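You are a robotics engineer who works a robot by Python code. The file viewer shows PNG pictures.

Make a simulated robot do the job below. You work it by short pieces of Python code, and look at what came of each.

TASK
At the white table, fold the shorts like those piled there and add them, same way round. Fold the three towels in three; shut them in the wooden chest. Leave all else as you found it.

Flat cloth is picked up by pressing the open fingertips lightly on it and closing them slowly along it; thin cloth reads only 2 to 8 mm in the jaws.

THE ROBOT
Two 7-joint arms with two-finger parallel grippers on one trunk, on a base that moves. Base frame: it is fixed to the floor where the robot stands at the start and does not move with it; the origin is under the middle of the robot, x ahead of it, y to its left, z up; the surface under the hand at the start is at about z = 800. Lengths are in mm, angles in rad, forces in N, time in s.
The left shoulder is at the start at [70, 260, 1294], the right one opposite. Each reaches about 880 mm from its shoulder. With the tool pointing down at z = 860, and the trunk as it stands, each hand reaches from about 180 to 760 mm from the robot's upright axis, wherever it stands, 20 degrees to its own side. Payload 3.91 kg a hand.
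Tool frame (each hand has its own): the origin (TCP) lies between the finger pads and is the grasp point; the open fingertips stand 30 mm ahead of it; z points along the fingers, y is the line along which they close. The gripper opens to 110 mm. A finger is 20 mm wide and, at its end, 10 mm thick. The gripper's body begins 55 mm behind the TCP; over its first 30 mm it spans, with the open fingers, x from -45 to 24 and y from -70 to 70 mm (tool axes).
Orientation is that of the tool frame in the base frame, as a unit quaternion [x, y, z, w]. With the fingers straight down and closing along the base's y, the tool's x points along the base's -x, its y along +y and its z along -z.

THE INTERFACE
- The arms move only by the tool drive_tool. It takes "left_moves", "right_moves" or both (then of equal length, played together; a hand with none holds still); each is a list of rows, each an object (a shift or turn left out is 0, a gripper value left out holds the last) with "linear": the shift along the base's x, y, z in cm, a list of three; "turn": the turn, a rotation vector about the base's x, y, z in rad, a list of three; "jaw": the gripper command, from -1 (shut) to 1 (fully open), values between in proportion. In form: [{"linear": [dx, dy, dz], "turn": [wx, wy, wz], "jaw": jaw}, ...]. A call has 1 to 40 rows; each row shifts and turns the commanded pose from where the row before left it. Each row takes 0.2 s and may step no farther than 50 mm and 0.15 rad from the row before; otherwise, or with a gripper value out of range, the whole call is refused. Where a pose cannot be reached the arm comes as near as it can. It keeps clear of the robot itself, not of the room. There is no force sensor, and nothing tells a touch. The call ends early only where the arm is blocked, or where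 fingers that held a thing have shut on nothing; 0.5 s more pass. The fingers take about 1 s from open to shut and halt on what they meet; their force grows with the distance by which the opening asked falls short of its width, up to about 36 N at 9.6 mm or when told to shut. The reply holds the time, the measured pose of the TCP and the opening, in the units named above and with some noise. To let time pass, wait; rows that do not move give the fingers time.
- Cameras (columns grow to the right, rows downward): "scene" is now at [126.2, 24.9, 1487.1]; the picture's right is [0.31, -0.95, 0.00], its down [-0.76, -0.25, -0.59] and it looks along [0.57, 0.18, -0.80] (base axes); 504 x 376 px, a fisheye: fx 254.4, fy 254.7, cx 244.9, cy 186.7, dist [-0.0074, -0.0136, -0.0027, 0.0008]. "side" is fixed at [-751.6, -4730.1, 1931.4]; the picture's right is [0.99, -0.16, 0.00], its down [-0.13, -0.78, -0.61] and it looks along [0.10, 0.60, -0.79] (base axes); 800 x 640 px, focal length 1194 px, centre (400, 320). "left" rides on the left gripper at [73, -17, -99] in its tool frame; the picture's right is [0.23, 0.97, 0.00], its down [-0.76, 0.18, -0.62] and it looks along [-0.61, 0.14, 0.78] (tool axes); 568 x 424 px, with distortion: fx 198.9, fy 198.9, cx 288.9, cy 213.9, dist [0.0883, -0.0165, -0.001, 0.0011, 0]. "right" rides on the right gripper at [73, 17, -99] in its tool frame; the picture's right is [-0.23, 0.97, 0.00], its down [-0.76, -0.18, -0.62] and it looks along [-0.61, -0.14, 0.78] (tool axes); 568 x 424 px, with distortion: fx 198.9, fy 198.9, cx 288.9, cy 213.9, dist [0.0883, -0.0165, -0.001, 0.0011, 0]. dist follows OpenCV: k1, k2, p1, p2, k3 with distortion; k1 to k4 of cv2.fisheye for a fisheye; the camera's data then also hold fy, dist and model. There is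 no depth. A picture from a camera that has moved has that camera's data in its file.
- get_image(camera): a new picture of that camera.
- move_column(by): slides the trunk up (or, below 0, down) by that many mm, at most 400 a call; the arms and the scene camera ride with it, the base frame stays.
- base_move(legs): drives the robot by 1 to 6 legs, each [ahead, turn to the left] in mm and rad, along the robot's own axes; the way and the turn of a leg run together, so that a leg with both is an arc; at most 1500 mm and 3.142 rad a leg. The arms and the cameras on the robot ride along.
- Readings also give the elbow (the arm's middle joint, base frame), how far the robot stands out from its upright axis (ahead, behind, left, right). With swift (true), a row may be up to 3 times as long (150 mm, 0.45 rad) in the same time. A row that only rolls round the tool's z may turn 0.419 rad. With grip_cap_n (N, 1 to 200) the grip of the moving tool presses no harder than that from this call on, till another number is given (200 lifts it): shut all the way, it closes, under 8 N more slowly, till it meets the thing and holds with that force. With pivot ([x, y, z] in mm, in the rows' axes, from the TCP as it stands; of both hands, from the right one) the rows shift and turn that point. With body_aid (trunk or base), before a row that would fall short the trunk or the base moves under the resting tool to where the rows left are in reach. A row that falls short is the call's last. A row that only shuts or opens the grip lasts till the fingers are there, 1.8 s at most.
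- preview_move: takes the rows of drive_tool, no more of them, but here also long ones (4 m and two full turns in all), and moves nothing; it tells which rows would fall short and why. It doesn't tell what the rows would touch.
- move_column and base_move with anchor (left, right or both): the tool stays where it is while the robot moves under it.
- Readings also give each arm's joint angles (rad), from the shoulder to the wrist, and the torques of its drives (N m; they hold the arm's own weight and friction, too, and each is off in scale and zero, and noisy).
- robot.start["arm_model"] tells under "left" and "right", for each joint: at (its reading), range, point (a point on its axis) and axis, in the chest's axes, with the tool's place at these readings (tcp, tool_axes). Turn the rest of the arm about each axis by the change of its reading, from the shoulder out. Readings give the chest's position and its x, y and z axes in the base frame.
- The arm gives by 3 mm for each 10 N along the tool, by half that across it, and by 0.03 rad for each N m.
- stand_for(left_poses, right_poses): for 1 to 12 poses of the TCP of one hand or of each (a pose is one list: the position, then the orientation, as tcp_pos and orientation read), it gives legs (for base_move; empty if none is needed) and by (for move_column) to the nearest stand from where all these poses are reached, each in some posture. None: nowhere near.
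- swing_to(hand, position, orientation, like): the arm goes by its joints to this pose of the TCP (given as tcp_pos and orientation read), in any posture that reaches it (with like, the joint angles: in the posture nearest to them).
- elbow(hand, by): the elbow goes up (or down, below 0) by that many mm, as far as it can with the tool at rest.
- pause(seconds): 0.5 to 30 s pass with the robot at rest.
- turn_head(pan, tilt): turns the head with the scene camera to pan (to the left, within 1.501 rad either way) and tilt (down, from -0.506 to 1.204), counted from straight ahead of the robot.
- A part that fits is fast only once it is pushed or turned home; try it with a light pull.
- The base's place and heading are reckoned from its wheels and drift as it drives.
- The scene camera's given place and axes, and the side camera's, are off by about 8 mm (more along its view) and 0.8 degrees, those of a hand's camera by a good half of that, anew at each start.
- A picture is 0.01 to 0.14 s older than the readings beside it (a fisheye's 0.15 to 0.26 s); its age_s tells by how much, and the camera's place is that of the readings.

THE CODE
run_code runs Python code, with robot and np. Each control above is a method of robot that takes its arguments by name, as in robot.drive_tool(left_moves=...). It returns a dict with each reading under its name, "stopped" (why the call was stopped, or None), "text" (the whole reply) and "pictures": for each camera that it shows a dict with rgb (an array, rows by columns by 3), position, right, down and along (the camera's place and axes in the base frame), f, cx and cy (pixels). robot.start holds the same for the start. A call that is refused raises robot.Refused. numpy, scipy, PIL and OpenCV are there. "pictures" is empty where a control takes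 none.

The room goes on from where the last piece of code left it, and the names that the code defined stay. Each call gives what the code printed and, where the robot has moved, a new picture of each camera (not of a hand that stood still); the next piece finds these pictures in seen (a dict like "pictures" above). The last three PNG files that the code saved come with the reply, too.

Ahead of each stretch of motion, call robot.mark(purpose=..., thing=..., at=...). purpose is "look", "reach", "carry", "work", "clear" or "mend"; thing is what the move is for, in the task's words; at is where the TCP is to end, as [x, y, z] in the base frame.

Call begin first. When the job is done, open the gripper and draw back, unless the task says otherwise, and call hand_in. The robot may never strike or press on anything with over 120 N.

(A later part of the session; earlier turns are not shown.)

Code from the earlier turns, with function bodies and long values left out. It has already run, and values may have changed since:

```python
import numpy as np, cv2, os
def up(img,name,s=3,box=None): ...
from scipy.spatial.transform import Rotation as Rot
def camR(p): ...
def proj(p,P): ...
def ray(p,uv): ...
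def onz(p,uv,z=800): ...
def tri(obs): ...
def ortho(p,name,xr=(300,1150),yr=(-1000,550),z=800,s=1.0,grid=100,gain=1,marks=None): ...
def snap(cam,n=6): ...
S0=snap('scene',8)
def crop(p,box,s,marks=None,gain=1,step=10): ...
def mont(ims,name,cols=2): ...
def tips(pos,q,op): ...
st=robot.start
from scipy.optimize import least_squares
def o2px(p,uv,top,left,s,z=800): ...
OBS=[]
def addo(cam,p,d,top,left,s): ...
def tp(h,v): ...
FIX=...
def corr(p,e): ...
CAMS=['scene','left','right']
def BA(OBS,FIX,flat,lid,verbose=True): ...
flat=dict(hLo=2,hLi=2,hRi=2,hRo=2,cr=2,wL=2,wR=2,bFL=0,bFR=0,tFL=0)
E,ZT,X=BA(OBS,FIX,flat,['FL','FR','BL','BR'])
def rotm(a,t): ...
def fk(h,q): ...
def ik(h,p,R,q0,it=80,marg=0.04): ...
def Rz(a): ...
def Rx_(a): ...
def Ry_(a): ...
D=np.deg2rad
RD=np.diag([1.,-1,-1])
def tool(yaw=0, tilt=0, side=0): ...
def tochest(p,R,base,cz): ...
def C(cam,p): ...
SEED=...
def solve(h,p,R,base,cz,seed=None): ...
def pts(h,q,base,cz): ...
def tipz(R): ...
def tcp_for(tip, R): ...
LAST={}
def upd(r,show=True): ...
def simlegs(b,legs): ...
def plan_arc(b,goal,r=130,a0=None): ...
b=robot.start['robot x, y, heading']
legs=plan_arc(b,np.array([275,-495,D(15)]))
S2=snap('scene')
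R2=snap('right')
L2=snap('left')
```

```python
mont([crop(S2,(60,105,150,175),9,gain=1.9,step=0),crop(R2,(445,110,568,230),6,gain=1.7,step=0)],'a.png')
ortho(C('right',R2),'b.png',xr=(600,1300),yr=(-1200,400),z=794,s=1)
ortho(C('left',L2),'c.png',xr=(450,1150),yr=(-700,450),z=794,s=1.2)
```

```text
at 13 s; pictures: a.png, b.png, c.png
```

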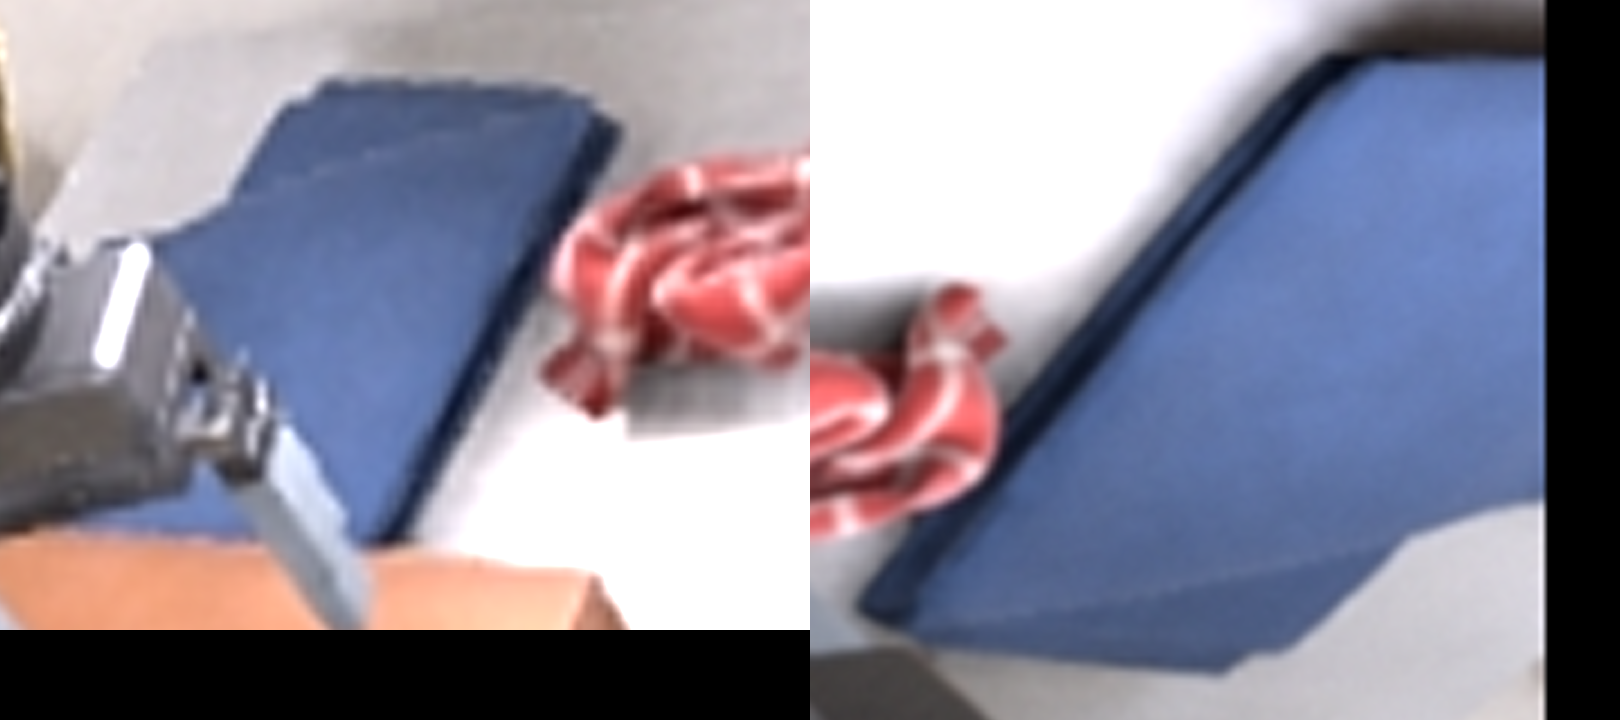

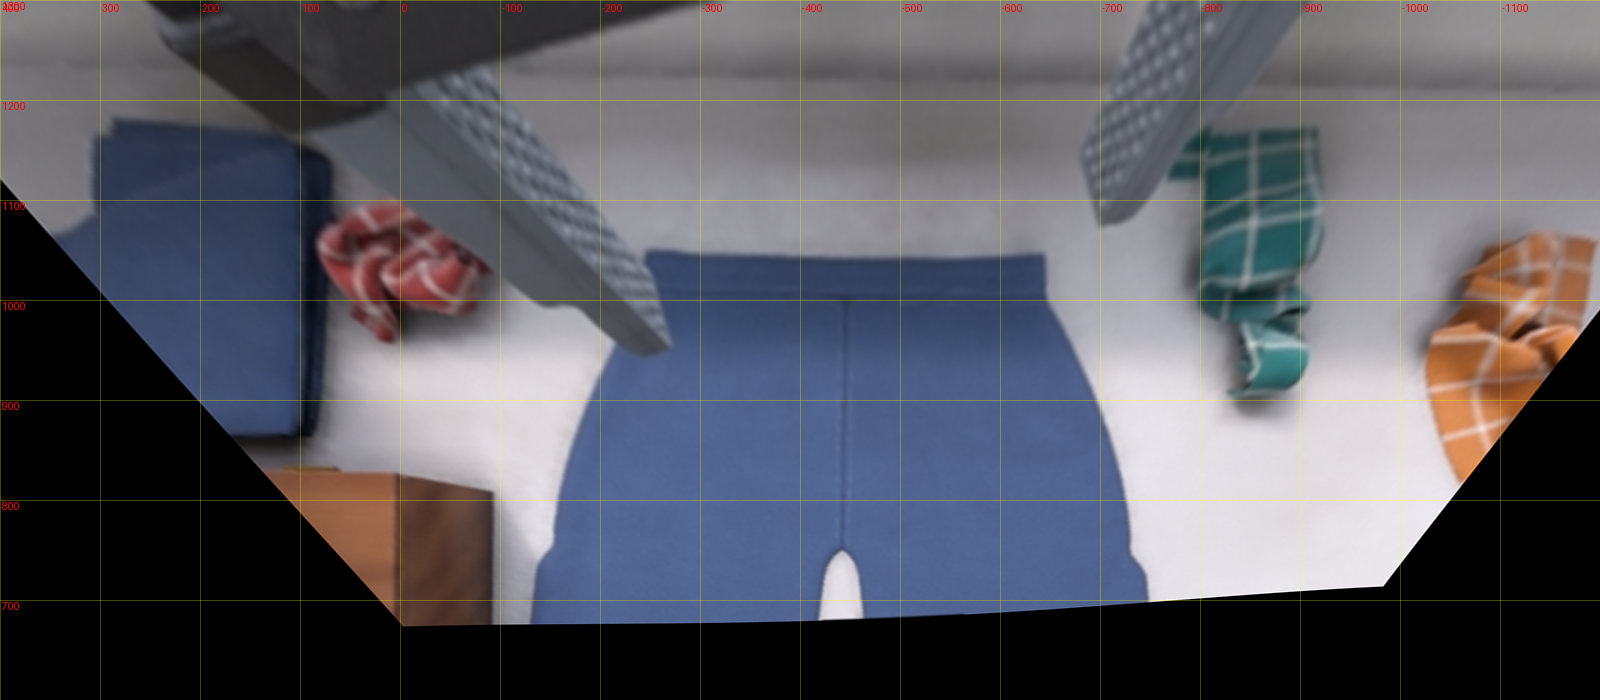

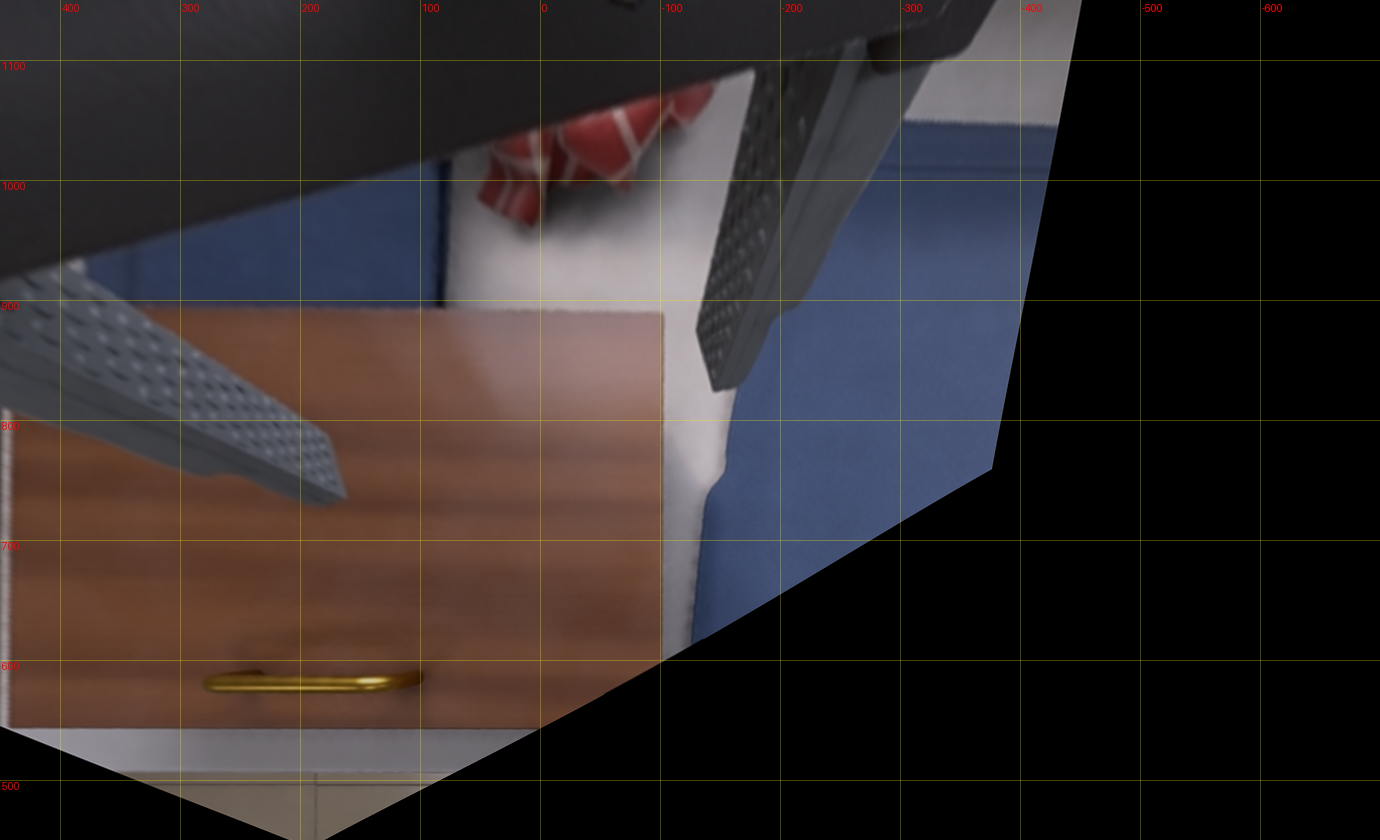

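```python
from scipy.interpolate import PchipInterpolator
HS=('left','right')
# state vector: tip x,y,z, yaw, tilt, side (deg), opening (mm); tip = TCP + 30 mm along the fingers
def pose(v):
    R=tool(v[3],v[4],v[5]); return np.array(v[:3],float)-30*R[:,2],R
def meas(h,ref=None):
    R=Rot.from_quat(LAST[h+'_orientation']).as_matrix(); tip=np.array(LAST[h+'_tcp_pos'])+30*R[:,2]
    a=np.rad2deg(Rot.from_matrix(R@RD.T).as_euler('ZXY')); yaw,side,tilt=a[0],a[1],-a[2]
    if ref is None: ref=CUR[h][3]
    yaw=ref+(yaw-ref+180)%360-180
    return np.r_[tip,yaw,tilt,side,LAST[h+'_opening']]
CUR={}
CUR['left']=meas('left',195);CUR['right']=meas('right',-165)
for h in HS: CUR[h][6]=110
def sync(hs=HS):
    for h in hs:
        o=CUR[h][6]; CUR[h]=meas(h); CUR[h][6]=o
def full(h,wps):
    out=[CUR[h].copy()]
    for w in wps:
        w=list(w)+[None]*(7-len(w)); out.append(np.array([out[-1][i] if w[i] is None else w[i] for i in range(7)],float))
    return np.array(out)
def plan(left=None,right=None,v=40,w=0.135,ease=True,jv=25,nmin=1):
    W={h:full(h,x) for h,x in(('left',left),('right',right)) if x is not None}
    n=len(next(iter(W.values()))); assert all(len(x)==n for x in W.values())
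    def cost(a,b):
        pa,Ra=pose(a);pb,Rb=pose(b)
        return max(np.linalg.norm(pa-pb)/v,np.linalg.norm(a[:3]-b[:3])/v,Rot.from_matrix(Rb@Ra.T).magnitude()/w,abs(D(a[3]-b[3]))/w,abs(a[6]-b[6])/jv)
    k=np.r_[0,np.cumsum([max(0.05,max(cost(x[i],x[i+1]) for x in W.values())) for i in range(n-1)])]
    F={h:PchipInterpolator(k,x) for h,x in W.items()}
    u=np.linspace(0,k[-1],int(max(60,k[-1]*6))); V={h:F[h](u) for h in F}
    s=np.r_[0,np.cumsum([max(1e-6,max(cost(V[h][i],V[h][i+1]) for h in F)) for i in range(len(u)-1)])]
    T=s[-1]; N=max(nmin,int(np.ceil(T+(1.4 if ease and T>2 else 0)-1e-6)))
    wt=np.ones(N)
    if ease and N>=4: wt[0]=.55; wt[-1]=.35; wt[-2]=.75
    ss=np.cumsum(wt)/wt.sum()*T; uu=np.interp(ss,s,u)
    return {h:np.r_[[CUR[h]],F[h](uu)] for h in F}
def torows(S):
    rows=[]
    for a,b in zip(S[:-1],S[1:]):
        pa,Ra=pose(a);pb,Rb=pose(b)
        rows.append(dict(linear=[float(x) for x in (pb-pa)/10],turn=[float(x) for x in Rot.from_matrix(Rb@Ra.T).as_rotvec()],jaw=float(np.clip(b[6]/55-1,-1,1))))
    return rows
def prev(P):
    rows={h+'_moves':torows(S) for h,S in P.items()}; n=len(next(iter(rows.values())))
    if n>40:
        idx=np.unique(np.round(np.linspace(0,n,41)).astype(int)); rows={h+'_moves':torows(S[idx]) for h,S in P.items()}
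    r=robot.preview_move(**rows); print(n,'rows;',r['text']); return r
def show():
    for h in HS:
        m=meas(h); print(' ',h,'tip',np.round(m,1).tolist(),'err',np.round(m[:6]-CUR[h][:6],1).tolist(),'q',np.round(LAST[h+'_joint angles'],2).tolist(),'elb',LAST[h+'_elbow'])
def run(P,purpose=None,thing=None,quiet=False,**kw):
    n=len(next(iter(P.values())))-1
    if purpose:
        h=max(P,key=lambda h:np.linalg.norm(P[h][-1][:3]-P[h][0][:3]))
        robot.mark(purpose=purpose,thing=thing,at=[float(x) for x in np.round(pose(P[h][-1])[0],1)])
    k=int(np.ceil(n/40)); ed=np.round(np.linspace(0,n,k+1)).astype(int)
    for a,b in zip(ed[:-1],ed[1:]):
        r=robot.drive_tool(**{h+'_moves':torows(S[a:b+1]) for h,S in P.items()},**kw); upd(r,False)
        for h,S in P.items(): CUR[h]=S[b].copy()
        extra=[l for l in r['text'].split('\n') if not any(l.startswith(x) for x in('t:','left_','right_','trunk','robot x','stands','chest','head'))]
        if extra: print('TEXT',extra)
        if r['stopped'] or any(np.linalg.norm(meas(h)[:3]-CUR[h][:3])>15 for h in P):
            print('STOPPED',r['stopped']); show(); sync(list(P)); raise RuntimeError('stopped')
    if not quiet: print('t',r['t'],n,'rows','cz',LAST['chest position'][2]); show()
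    return r
def go(left=None,right=None,purpose=None,thing=None,v=40,w=0.135,ease=True,jv=25,nmin=1,quiet=False,**kw):
    return run(plan(left,right,v,w,ease,jv,nmin),purpose,thing,quiet,**kw)
print(CUR)
P=plan(left=[(640,-170,1020,30,0,0,70),(597,-165,925,-90,0,0,42)],right=[(900,-400,1080,-50,15,0,70),(985,-302,880,40,45,0,42)],w=0.14)
prev(P)
```

```text
{'left': array([ 688.8     ,  -42.3     , 1025.      ,  195.741841,   -0.      ,
          0.      ,  110.      ]), 'right': array([ 812.9     , -483.3     , 1195.6     , -164.258159,   -0.      ,
          0.      ,  110.      ])}
38 rows; every row is in reach
at 13 s; pictures: scene, side
```

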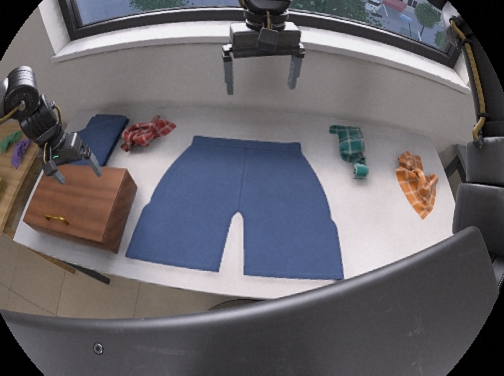

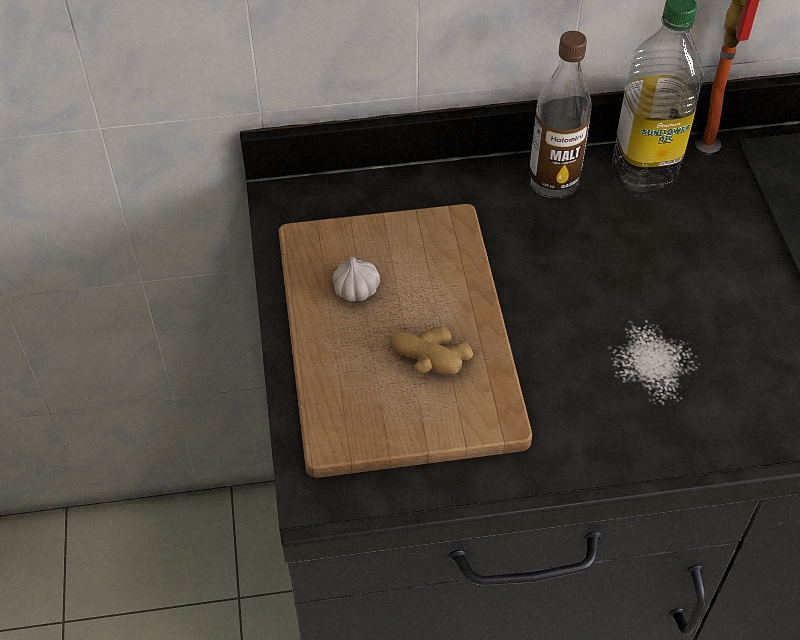

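```python
robot.mark(purpose='reach',thing='the shorts',at=[965,-319,900])
upd(robot.move_column(by=-60),False); sync()
P=plan(left=[(640,-170,965,30,0,0,70),(597,-160,870,-90,0,0,42)],right=[(900,-400,1020,-50,15,0,70),(995,-294,850,40,45,0,42)],w=0.14)
r=prev(P)
if 'every row is in reach' in r['text']:
    run(P,'reach','the shorts')
    S3=snap('scene'); R3=snap('right'); L3=snap('left')
    ortho(C('right',R3),'a.png',xr=(900,1150),yr=(-400,-150),z=794,s=4,grid=25)
    ortho(C('left',L3),'b.png',xr=(470,770),yr=(-320,-20),z=794,s=4,grid=25)
```

```text
38 rows; every row is in reach
TEXT ["left joints allow a turn about the tool's z of: [1.047, -4.712]", "right joints allow a turn about the tool's z of: [5.061, -2.443]"]
t 22.5 38 rows cz 1234.3
  left tip [597.0, -160.4, 869.6, -90.1, -0.1, -0.1, 43.0] err [-0.0, -0.4, -0.4, -0.1, -0.1, -0.1] q [1.77, 0.57, -2.19, 2.26, -1.06, -0.18, -1.82] elb [550.0, 36.0, 1283.0]
  right tip [995.9, -294.6, 848.9, 39.9, 45.0, 0.2, 43.0] err [0.9, -0.6, -1.1, -0.1, -0.0, 0.2] q [1.5, 0.05, -2.17, 1.15, -0.39, -0.36, -0.88] elb [785.0, -622.0, 1189.0]
at 23 s; pictures: scene, right, left, side, a.png, b.png
```

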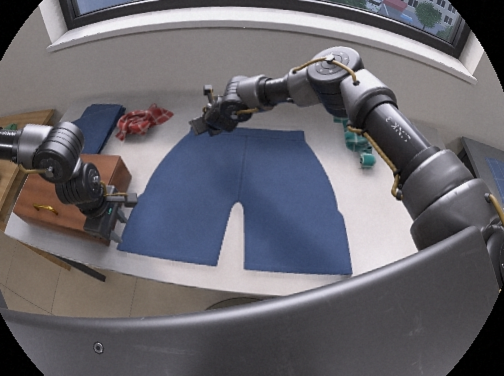

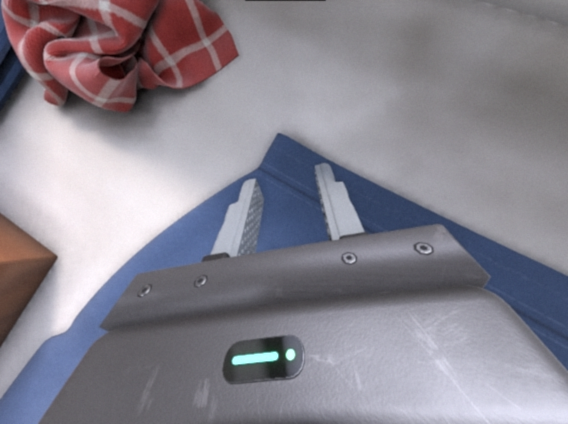

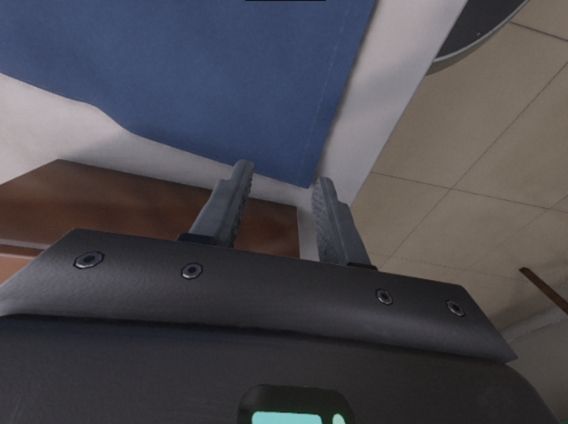

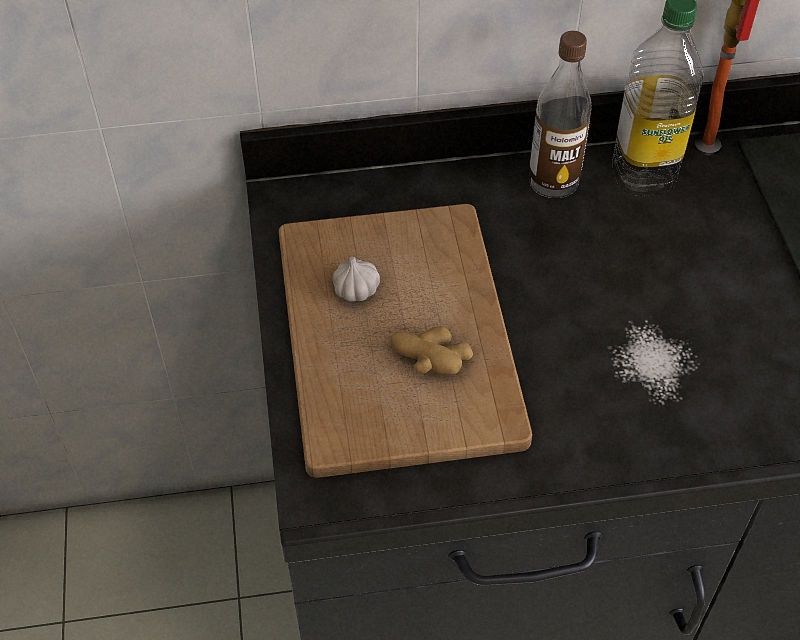

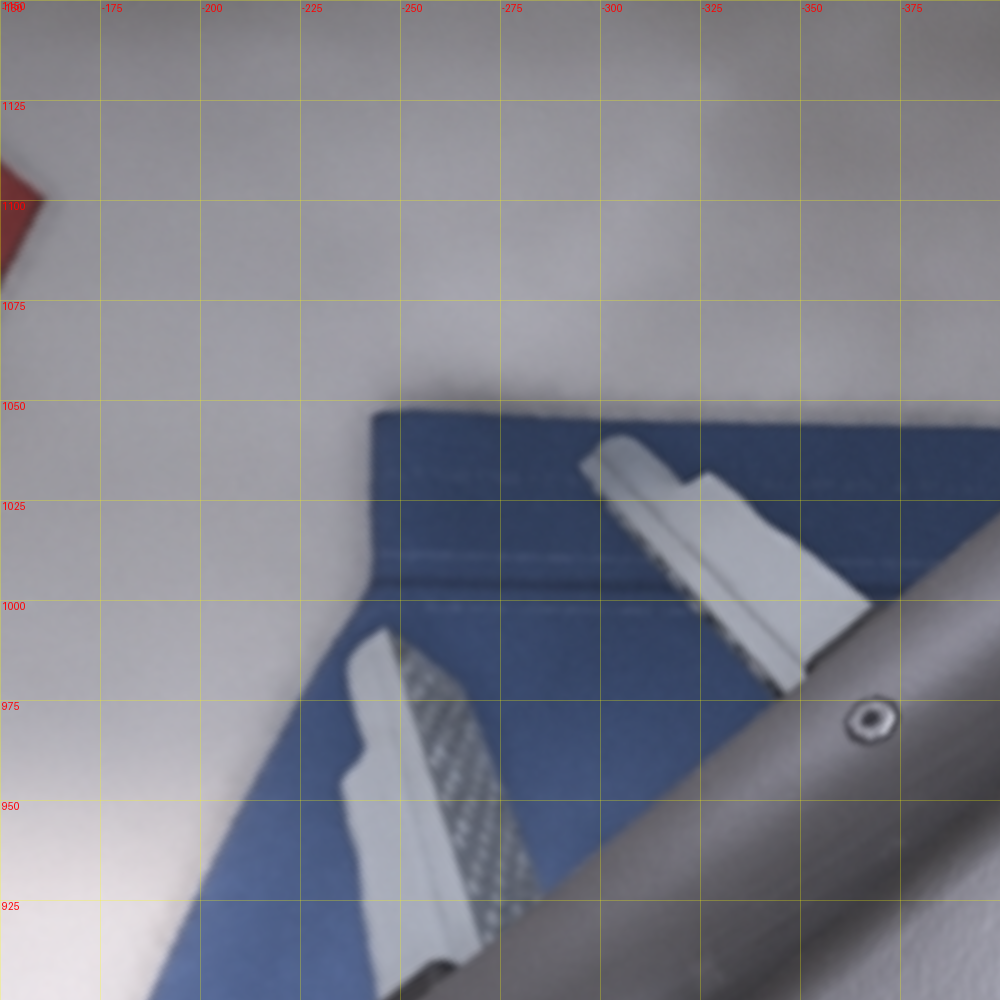

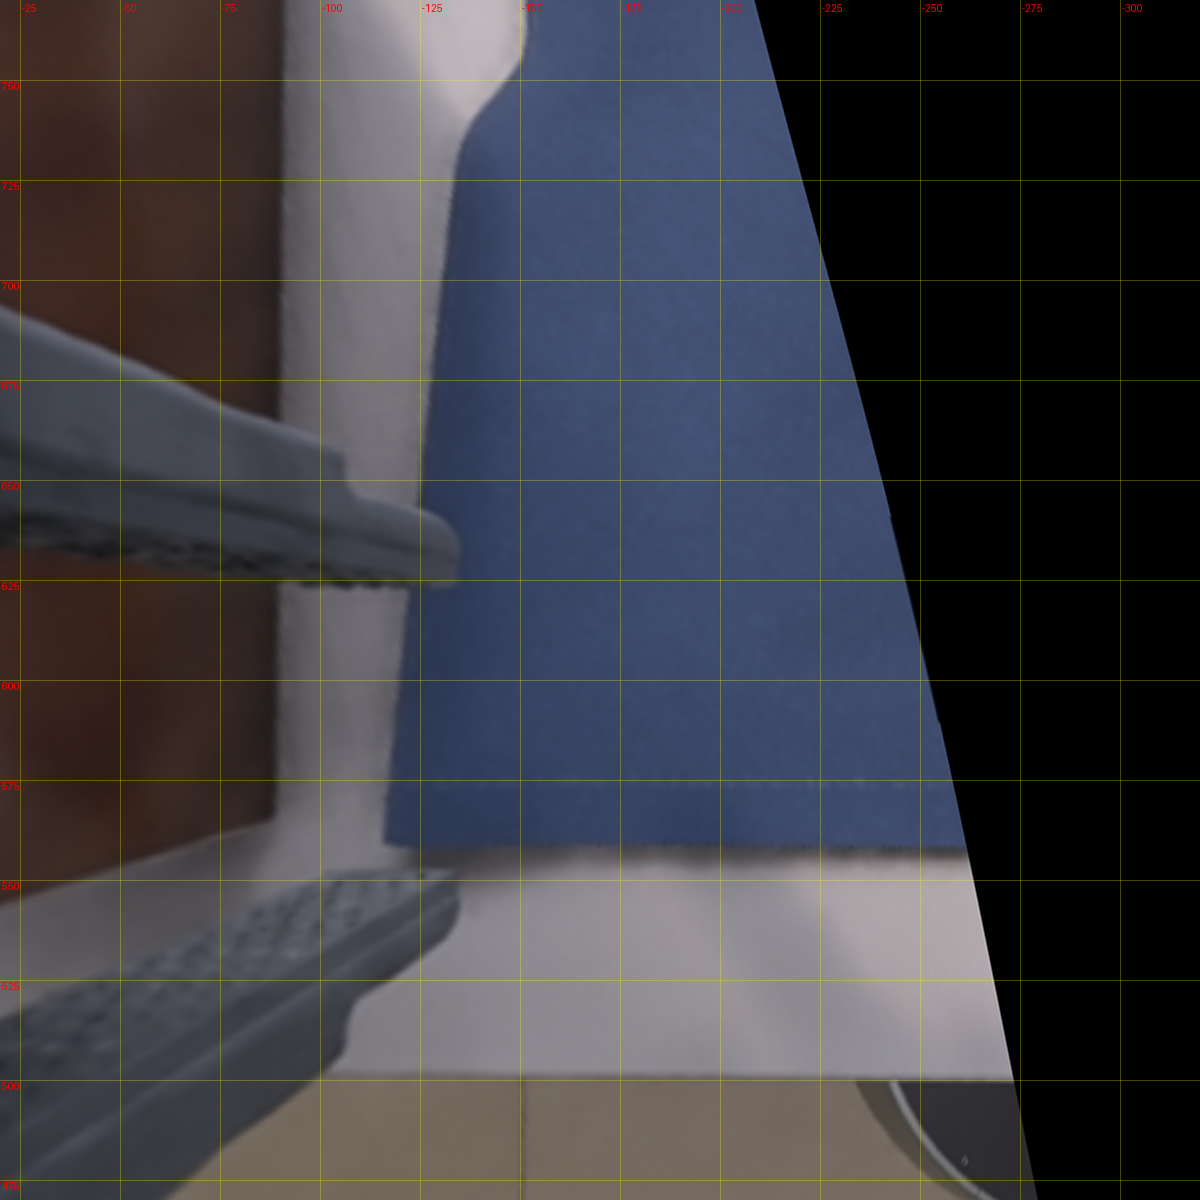

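```python
def addc(cam,p,d,top,left,s,z=794):
    for k,uv in d.items(): OBS.append((cam,p,k,o2px(C(cam,p),uv,top,left,s,z)))
addc('scene',S2,dict(hLo2=(511,662),cr2=(802,495),wL2=(625,226),wR2=(983,225),BR2=(421,379),bFR2=(485,659),bBR2=(488,447),FL2=(26,628),red2=(549,184)),1300,450,.9)
addc('right',R2,dict(wL2=(646,250),wR2=(1044,254),cr2=(842,550),BR2=(395,474),bBR2=(493,491)),1300,400,1)
addc('left',L2,dict(BR2=(663,313),FL2=(10,728)),1150,450,1.2)
addc('right',R3,dict(wL2=(373,412),red2=(46,200)),1150,-150,4)
addc('left',L3,dict(hLo2=(384,844),bFR2=(276,817)),770,-20,4)
OBS+= [('right',R3,'bBR2',np.array([57.5,257.5])),('left',L3,'bBR2',np.array([58,159.]))]
flat.update(hLo2=2,cr2=2,wL2=2,wR2=2,bFR2=0,bBR2=0)
lid=['FL','FR','BL','BR','BR2','FL2']
E,ZT,X=BA(OBS,FIX,flat,lid)
mont([crop(R3,(30,230,90,280),10,proj(C('right',R3),[X['bBR2']])),crop(L3,(30,135,90,185),10,proj(C('left',L3),[X['bBR2']]))],'a.png')
```

```text
zt 793.6539941737968 1.1871898551160371 zl 904.0675440705317 rms 0.5843979903196856
scene [ 4.6 -0.9 -1.8] [ 0.012  -0.0019  0.0127]
left [ 3.6  1.4 11.3] [-0.0041 -0.0043 -0.0033]
right [ 0.2 -0.8 -2.8] [ 0.0096 -0.0061 -0.0072]
BL [799.2 277.6 904. ]
BR [794.8 -91.1 904.1]
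BR2 [805.9 -94.2 904. ]
FL [560.8 280.3 904.2]
FL2 [570.5 279.7 904.1]
FR [555.  -89.9 904. ]
bBR2 [805.9 -91.5 793.5]
bFL [562.1 280.6 793.7]
bFR [556.7 -88.9 793.7]
bFR2 [566.3 -89.3 793.7]
cr [ 736.5 -440.   795.7]
cr2 [ 748.5 -441.3  795.7]
hLi [ 548.3 -402.8  795.6]
hLo [ 552.5 -120.6  795.7]
hLo2 [ 560.1 -117.6  795.7]
hRi [ 547.  -471.9  795.6]
hRo [ 543.3 -759.1  795.6]
red2 [1105.9 -153.7  785.4]
tFL [501.5 446.6 793.7]
wL [1042.3 -248.4  795.6]
wL2 [1046.9 -244.1  795.7]
wR [1044.2 -648.1  795.7]
wR2 [1044.5 -641.7  795.7]
at 23 s; pictures: a.png
```

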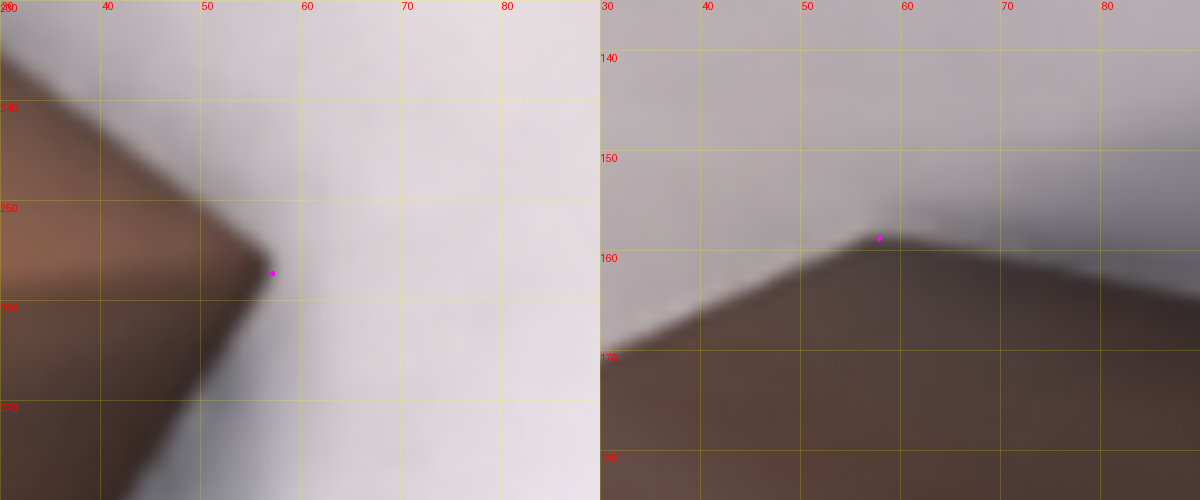

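```python
def tq(): 
    for h in HS: print('   tq',h,LAST[h+'_joint torques'])
go(left=[(594,-149,815),(594,-149,799)],right=[(1024,-269,822),(1027,-265.5,807)],purpose='reach',thing='the shorts',v=25); tq()
go(left=[(594,-149,794)],right=[(1027,-265.5,802)],v=25); tq()
```

```text
TEXT ["left joints allow a turn about the tool's z of: [1.047, -4.887]", "right joints allow a turn about the tool's z of: [4.538, -2.269]"]
t 24.4 5 rows cz 1232.7
  left tip [593.7, -150.1, 802.6, -90.2, 0.1, -0.1, 32.9] err [-0.3, -1.1, 3.6, -0.2, 0.1, -0.1] q [1.58, 0.61, -2.18, 2.13, -1.04, -0.3, -1.97] elb [543.0, 47.0, 1217.0]
  right tip [1026.8, -266.1, 809.8, 39.9, 45.4, 0.2, 42.0] err [-0.2, -0.6, 2.8, -0.1, 0.4, 0.2] q [1.34, -0.1, -2.14, 0.71, -0.35, -0.17, -1.03] elb [754.0, -573.0, 1132.0]
   tq left [14.12, -0.23, 4.24, 0.86, 0.1, -0.09, 0.08]
   tq right [19.67, -3.18, 3.84, -3.84, 0.18, 0.05, -0.25]
TEXT ["left joints allow a turn about the tool's z of: [1.047, -5.061]", "right joints allow a turn about the tool's z of: [4.538, -2.269]"]
t 24.9 1 rows cz 1233.1
  left tip [593.9, -150.5, 802.4, -90.2, -0.0, 0.0, 41.3] err [-0.1, -1.5, 8.4, -0.2, -0.0, 0.0] q [1.57, 0.61, -2.18, 2.13, -1.04, -0.3, -1.98] elb [544.0, 46.0, 1217.0]
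  right tip [1027.2, -266.3, 809.7, 39.8, 45.9, 0.2, 42.0] err [0.2, -0.8, 7.7, -0.2, 0.9, 0.2] q [1.33, -0.1, -2.14, 0.7, -0.34, -0.17, -1.03] elb [752.0, -571.0, 1129.0]
   tq left [9.13, -0.6, 1.62, 0.92, 0.11, 0.24, 0.0]
   tq right [14.79, -2.91, 2.2, -2.87, -1.13, 0.87, -0.24]
at 25 s; pictures: scene, right, left, side
```

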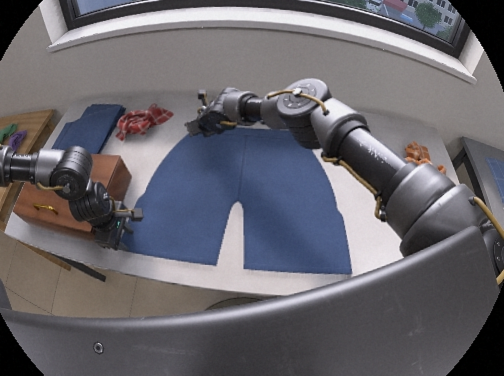

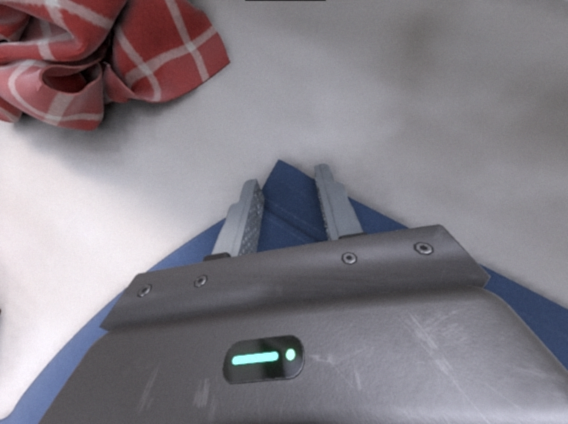

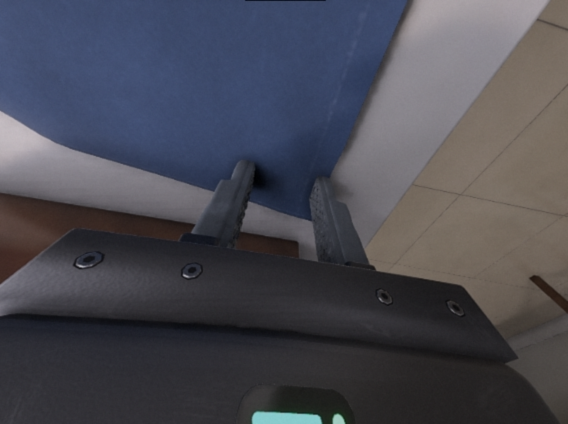

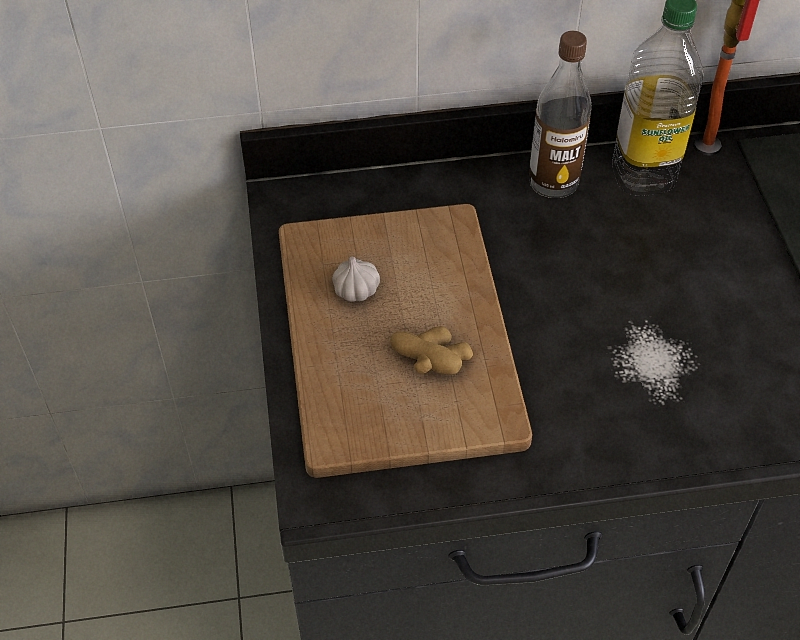

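```python
def run(P,purpose=None,thing=None,quiet=False,**kw):
    n=len(next(iter(P.values())))-1
    for h,S in P.items():   # no jaw steps under 3.5 mm
        o=S[:,6].copy(); fin=o[-1]; last=o[0]
        for i in range(1,len(o)):
            if abs(o[i]-fin)<4 and abs(o[i]-o[0])>1e-6: last=fin
            elif abs(o[i]-last)>=4: last=o[i]
            S[i,6]=last
        S[-1,6]=fin
    if purpose:
        h=max(P,key=lambda h:np.linalg.norm(P[h][-1][:3]-P[h][0][:3]))
        robot.mark(purpose=purpose,thing=thing,at=[float(x) for x in np.round(pose(P[h][-1])[0],1)])
    k=int(np.ceil(n/40)); ed=np.round(np.linspace(0,n,k+1)).astype(int)
    for a,b in zip(ed[:-1],ed[1:]):
        r=robot.drive_tool(**{h+'_moves':torows(S[a:b+1]) for h,S in P.items()},**kw); upd(r,False)
        for h,S in P.items(): CUR[h]=S[b].copy()
        extra=[l for l in r['text'].split('\n') if not any(l.startswith(x) for x in('t:','left_','right_','trunk','robot x','stands','chest','head','left joints allow','right joints allow'))]
        if extra: print('TEXT',extra)
        if r['stopped'] or any(np.linalg.norm(meas(h)[:3]-CUR[h][:3])>15 for h in P):
            print('STOPPED',r['stopped']); show(); sync(list(P)); raise RuntimeError('stopped')
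    if not quiet: print('t',r['t'],n,'rows','cz',LAST['chest position'][2]); show()
    return r
def lin(d):  # explicit list of states per hand, one row each
    return {h:full(h,w) for h,w in d.items()}
N_=None
ops=[42,36,30,24,18,12,0,0,0]
run(lin(dict(left=[(594,-149,800.3,N_,N_,N_,o) for o in ops],right=[(1027,-265.5,807.5,N_,N_,N_,o) for o in ops])),'work','the shorts')
R4=snap('right',3); L4=snap('left',3)
def tipsnow(h): return tips(LAST[h+'_tcp_pos'],LAST[h+'_orientation'],LAST[h+'_opening'])
mont([crop(R4,(200,110,380,260),4.5,proj(C('right',R4),tipsnow('right')),gain=1.4,step=0),crop(L4,(200,110,380,260),4.5,proj(C('left',L4),tipsnow('left')),gain=1.6,step=0)],'a.png')
```

```text
t 32.7 9 rows cz 1232.7
  left tip [594.5, -150.1, 802.8, -90.2, 0.2, 0.1, 6.3] err [0.5, -1.1, 2.5, -0.2, 0.2, 0.1] q [1.58, 0.61, -2.17, 2.13, -1.04, -0.3, -1.98] elb [543.0, 47.0, 1217.0]
  right tip [1026.7, -265.1, 810.0, 40.2, 45.2, 0.4, 5.2] err [-0.3, 0.4, 2.5, 0.2, 0.2, 0.4] q [1.34, -0.1, -2.14, 0.71, -0.35, -0.17, -1.03] elb [754.0, -573.0, 1132.0]
at 33 s; pictures: scene, right, left, side, a.png
```

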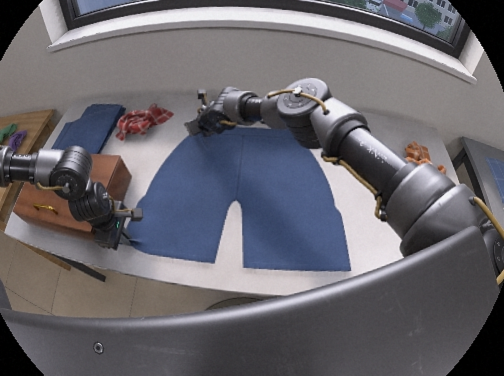

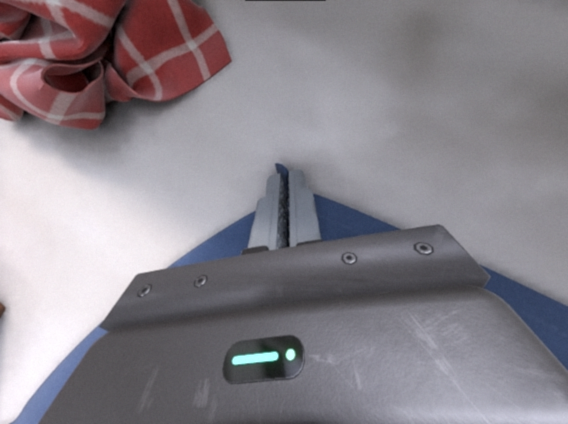

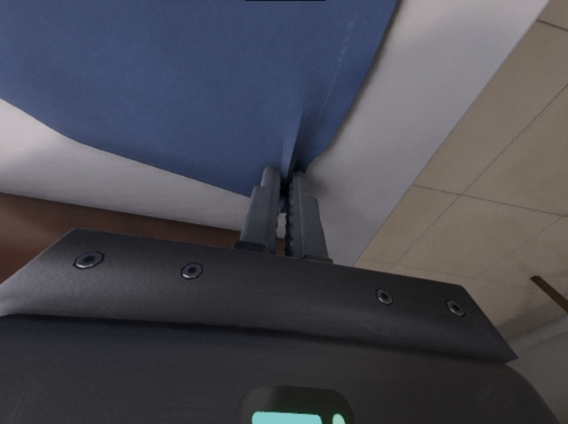

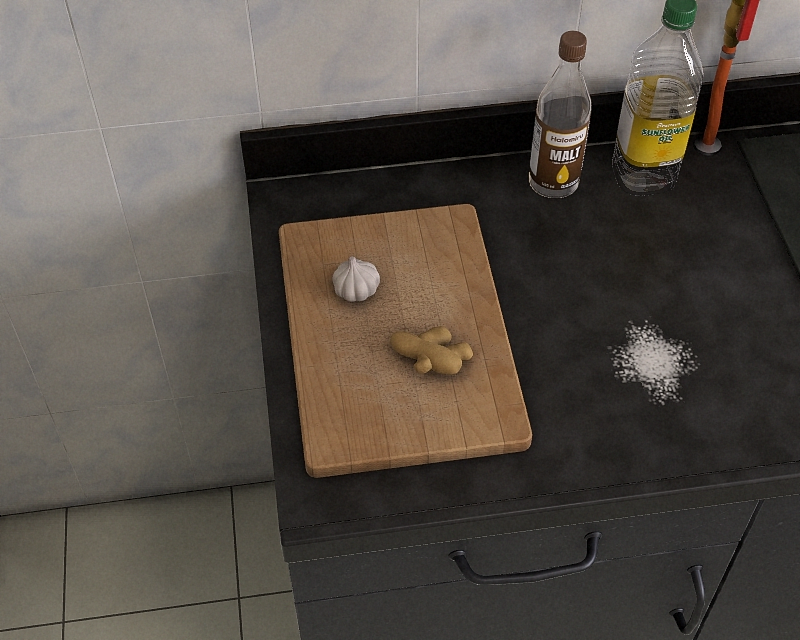

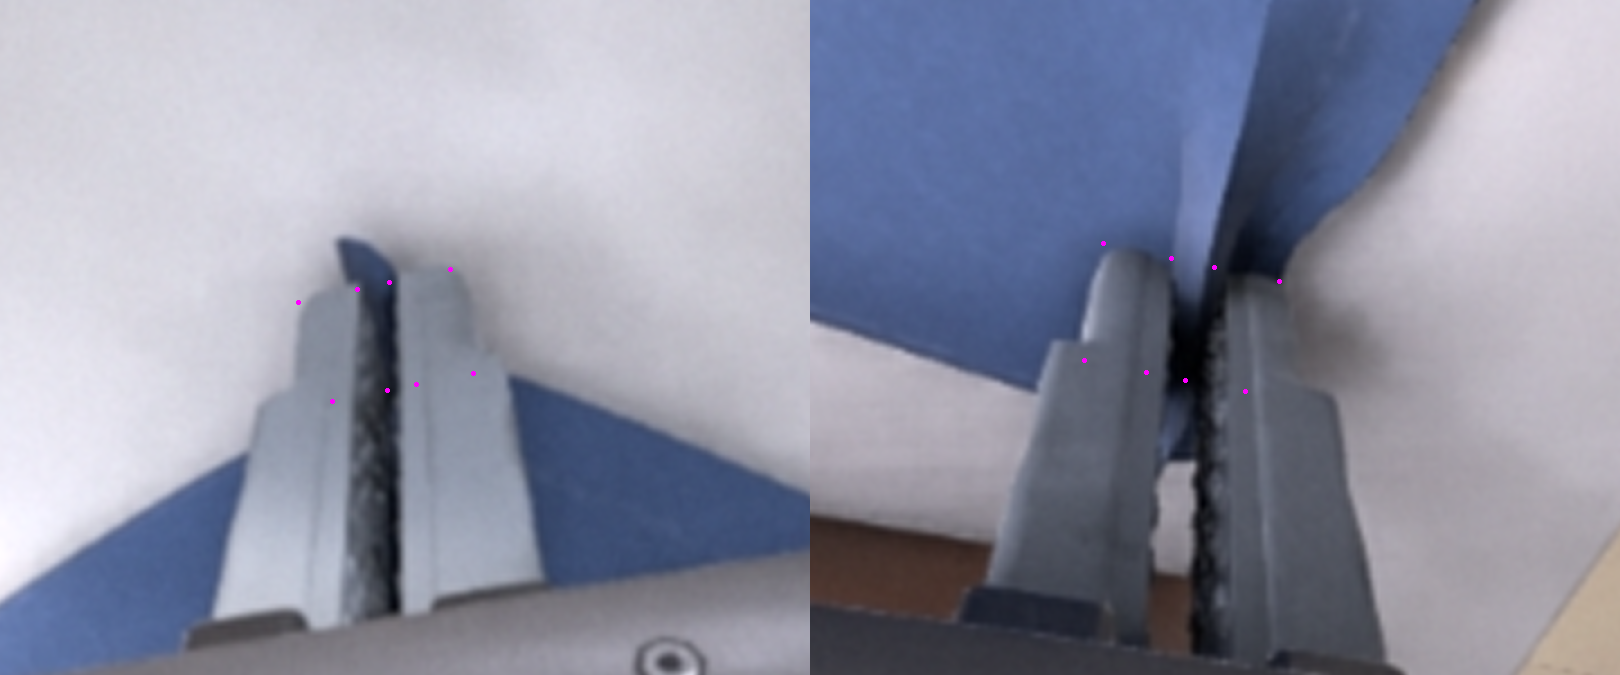

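```python
def BA(OBS,FIX,flat,lid,verbose=True,zt=800):
    names=sorted({o[2] for o in OBS})
    X0=np.array([onz(*[(o[1],o[3]) for o in OBS if o[2]==n][0])[0] for n in names])
    def unpack(x):
        return {c:x[6*i:6*i+6]*np.array([1,1,1,.001,.001,.001]) for i,c in enumerate(CAMS)},x[18],x[19],dict(zip(names,x[20:].reshape(-1,3)))
    def res(x):
        E,z0,zl,X=unpack(x); r=[]
        for c,p,n,uv in OBS: r+=list((proj(corr(p,E[c]),X[n])-uv)/0.6)
        for c,p,P,uv in FIX: r+=list((proj(corr(p,E[c]),P)-uv)/0.8)
        for n in names:
            if n in flat: r.append((X[n][2]-z0-flat[n])/0.7)
            if n in lid: r.append((X[n][2]-zl)/0.5)
        r+=list(x[:6]/np.array([5,5,9,10,10,10]));r+=list(x[6:12]/np.array([3,3,5,6,6,6]));r+=list(x[12:18]/np.array([3,3,5,6,6,6])); r.append((z0-zt)/0.05)
        return np.array(r)
    s=least_squares(res,np.r_[np.zeros(18),800,900,X0.ravel()],loss='soft_l1')
    E,z0,zl,X=unpack(s.x)
    if verbose:
        print('zt',z0,'zl',zl,'rms',np.sqrt(np.mean(s.fun**2)))
        for c in CAMS: print(c,np.round(E[c][:3],1),np.round(E[c][3:],4))
        print({n:np.round(X[n]).tolist() for n in names})
        print('fix res',np.round(s.fun[2*len(OBS):2*len(OBS)+2*len(FIX)].reshape(-1,2)*.8,1).tolist())
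    return E,z0,X
OBS=[o for o in OBS if o[2]!='red2']
E,ZT,X=BA(OBS,FIX,flat,lid)
S4=snap('scene',4); ortho(C('scene',S4),'a.png',xr=(450,1150),yr=(-850,-50),z=802,s=1.4,grid=50)
P=plan(left=[(594,-175,860,-90,0,0),(594,-280,975,-90,0,0),(594,-425,1055,-90,0,0)],right=[(1027,-282,843,40,45,0),(1027,-345,905,35,45,5),(1027,-430,945,30,45,10)],v=25)
prev(P)
```

```text
zt 799.994617133373 zl 905.7414692540274 rms 0.7219236842564101
scene [ 3.5 -0.5 -2.3] [ 0.0105 -0.0039  0.0117]
left [ 4.6  1.7 10.7] [-0.0045  0.0017 -0.0008]
right [ 0.6 -0.2 -4.5] [ 0.0086 -0.0037 -0.0084]
{'BL': [799.0, 276.0, 906.0], 'BR': [794.0, -92.0, 906.0], 'BR2': [806.0, -95.0, 906.0], 'FL': [560.0, 280.0, 906.0], 'FL2': [572.0, 275.0, 906.0], 'FR': [554.0, -90.0, 906.0], 'bBR2': [806.0, -92.0, 796.0], 'bFL': [560.0, 279.0, 800.0], 'bFR': [554.0, -89.0, 800.0], 'bFR2': [568.0, -93.0, 800.0], 'cr': [732.0, -438.0, 802.0], 'cr2': [747.0, -442.0, 802.0], 'hLi': [545.0, -400.0, 802.0], 'hLo': [550.0, -121.0, 802.0], 'hLo2': [562.0, -121.0, 802.0], 'hRi': [544.0, -469.0, 802.0], 'hRo': [540.0, -754.0, 802.0], 'tFL': [500.0, 443.0, 800.0], 'wL': [1036.0, -248.0, 802.0], 'wL2': [1045.0, -247.0, 802.0], 'wR': [1038.0, -646.0, 802.0], 'wR2': [1040.0, -641.0, 802.0]}
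fix res [[-0.5, -0.6], [-1.0, 0.3], [0.1, 0.1], [-0.9, 0.1], [0.5, -0.6], [-0.7, 0.1], [-0.4, 0.8], [1.1, -0.9], [1.1, -0.6], [-1.8, -0.1], [-1.2, 0.7], [0.2, 0.1], [0.7, 0.4], [0.0, -0.9], [-0.8, 0.7]]
17 rows; every row is in reach
at 33 s; pictures: scene, side, a.png
```

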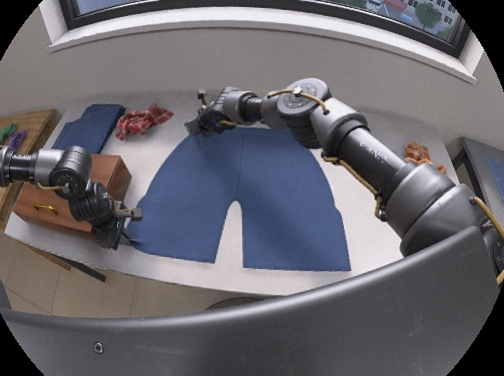

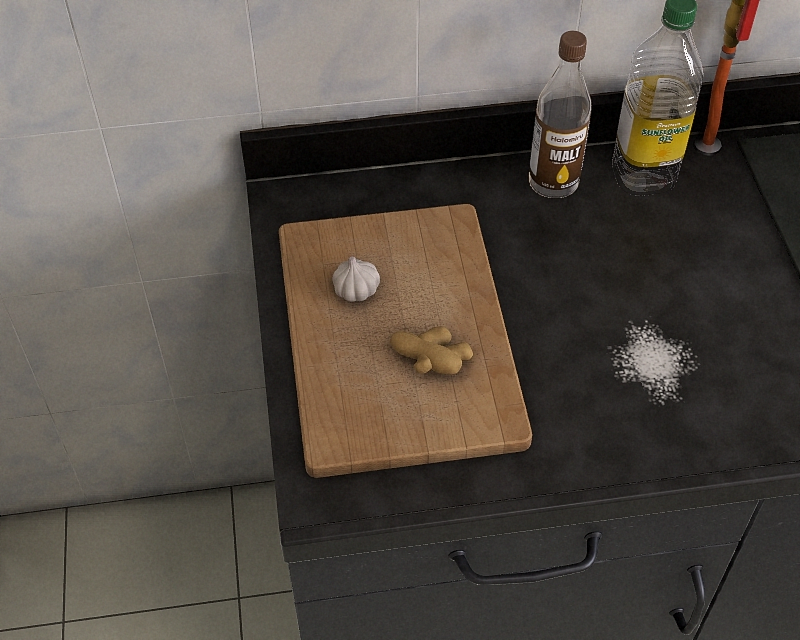

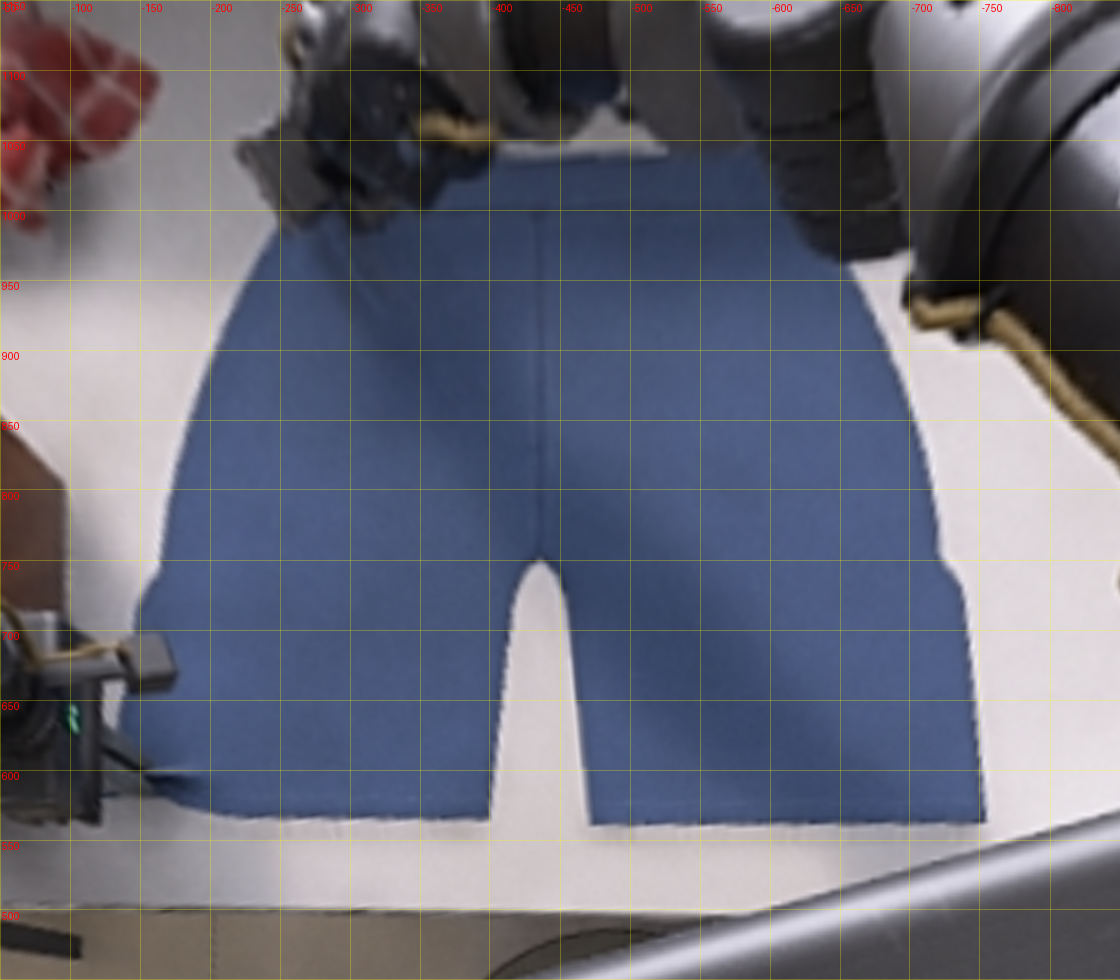

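```python
run(P,'work','the shorts')
S5=snap('scene',3); up(S5['rgb'],'a.png',4,(60,20,420,320))
```

```text
t 36.8 17 rows cz 1233.2
  left tip [594.2, -425.9, 1054.3, -90.0, -0.1, 0.2, 4.2] err [0.2, -0.9, -0.7, -0.0, -0.1, 0.2] q [2.14, -0.07, -1.68, 2.19, -1.11, 0.37, -1.09] elb [604.0, -199.0, 1433.0]
  right tip [1027.5, -430.8, 944.4, 30.0, 45.1, 10.0, 4.9] err [0.5, -0.8, -0.6, 0.0, 0.1, 0.0] q [1.65, 0.47, -2.02, 1.52, -0.49, -0.37, -0.79] elb [800.0, -775.0, 1247.0]
at 37 s; pictures: scene, right, left, side, a.png
```

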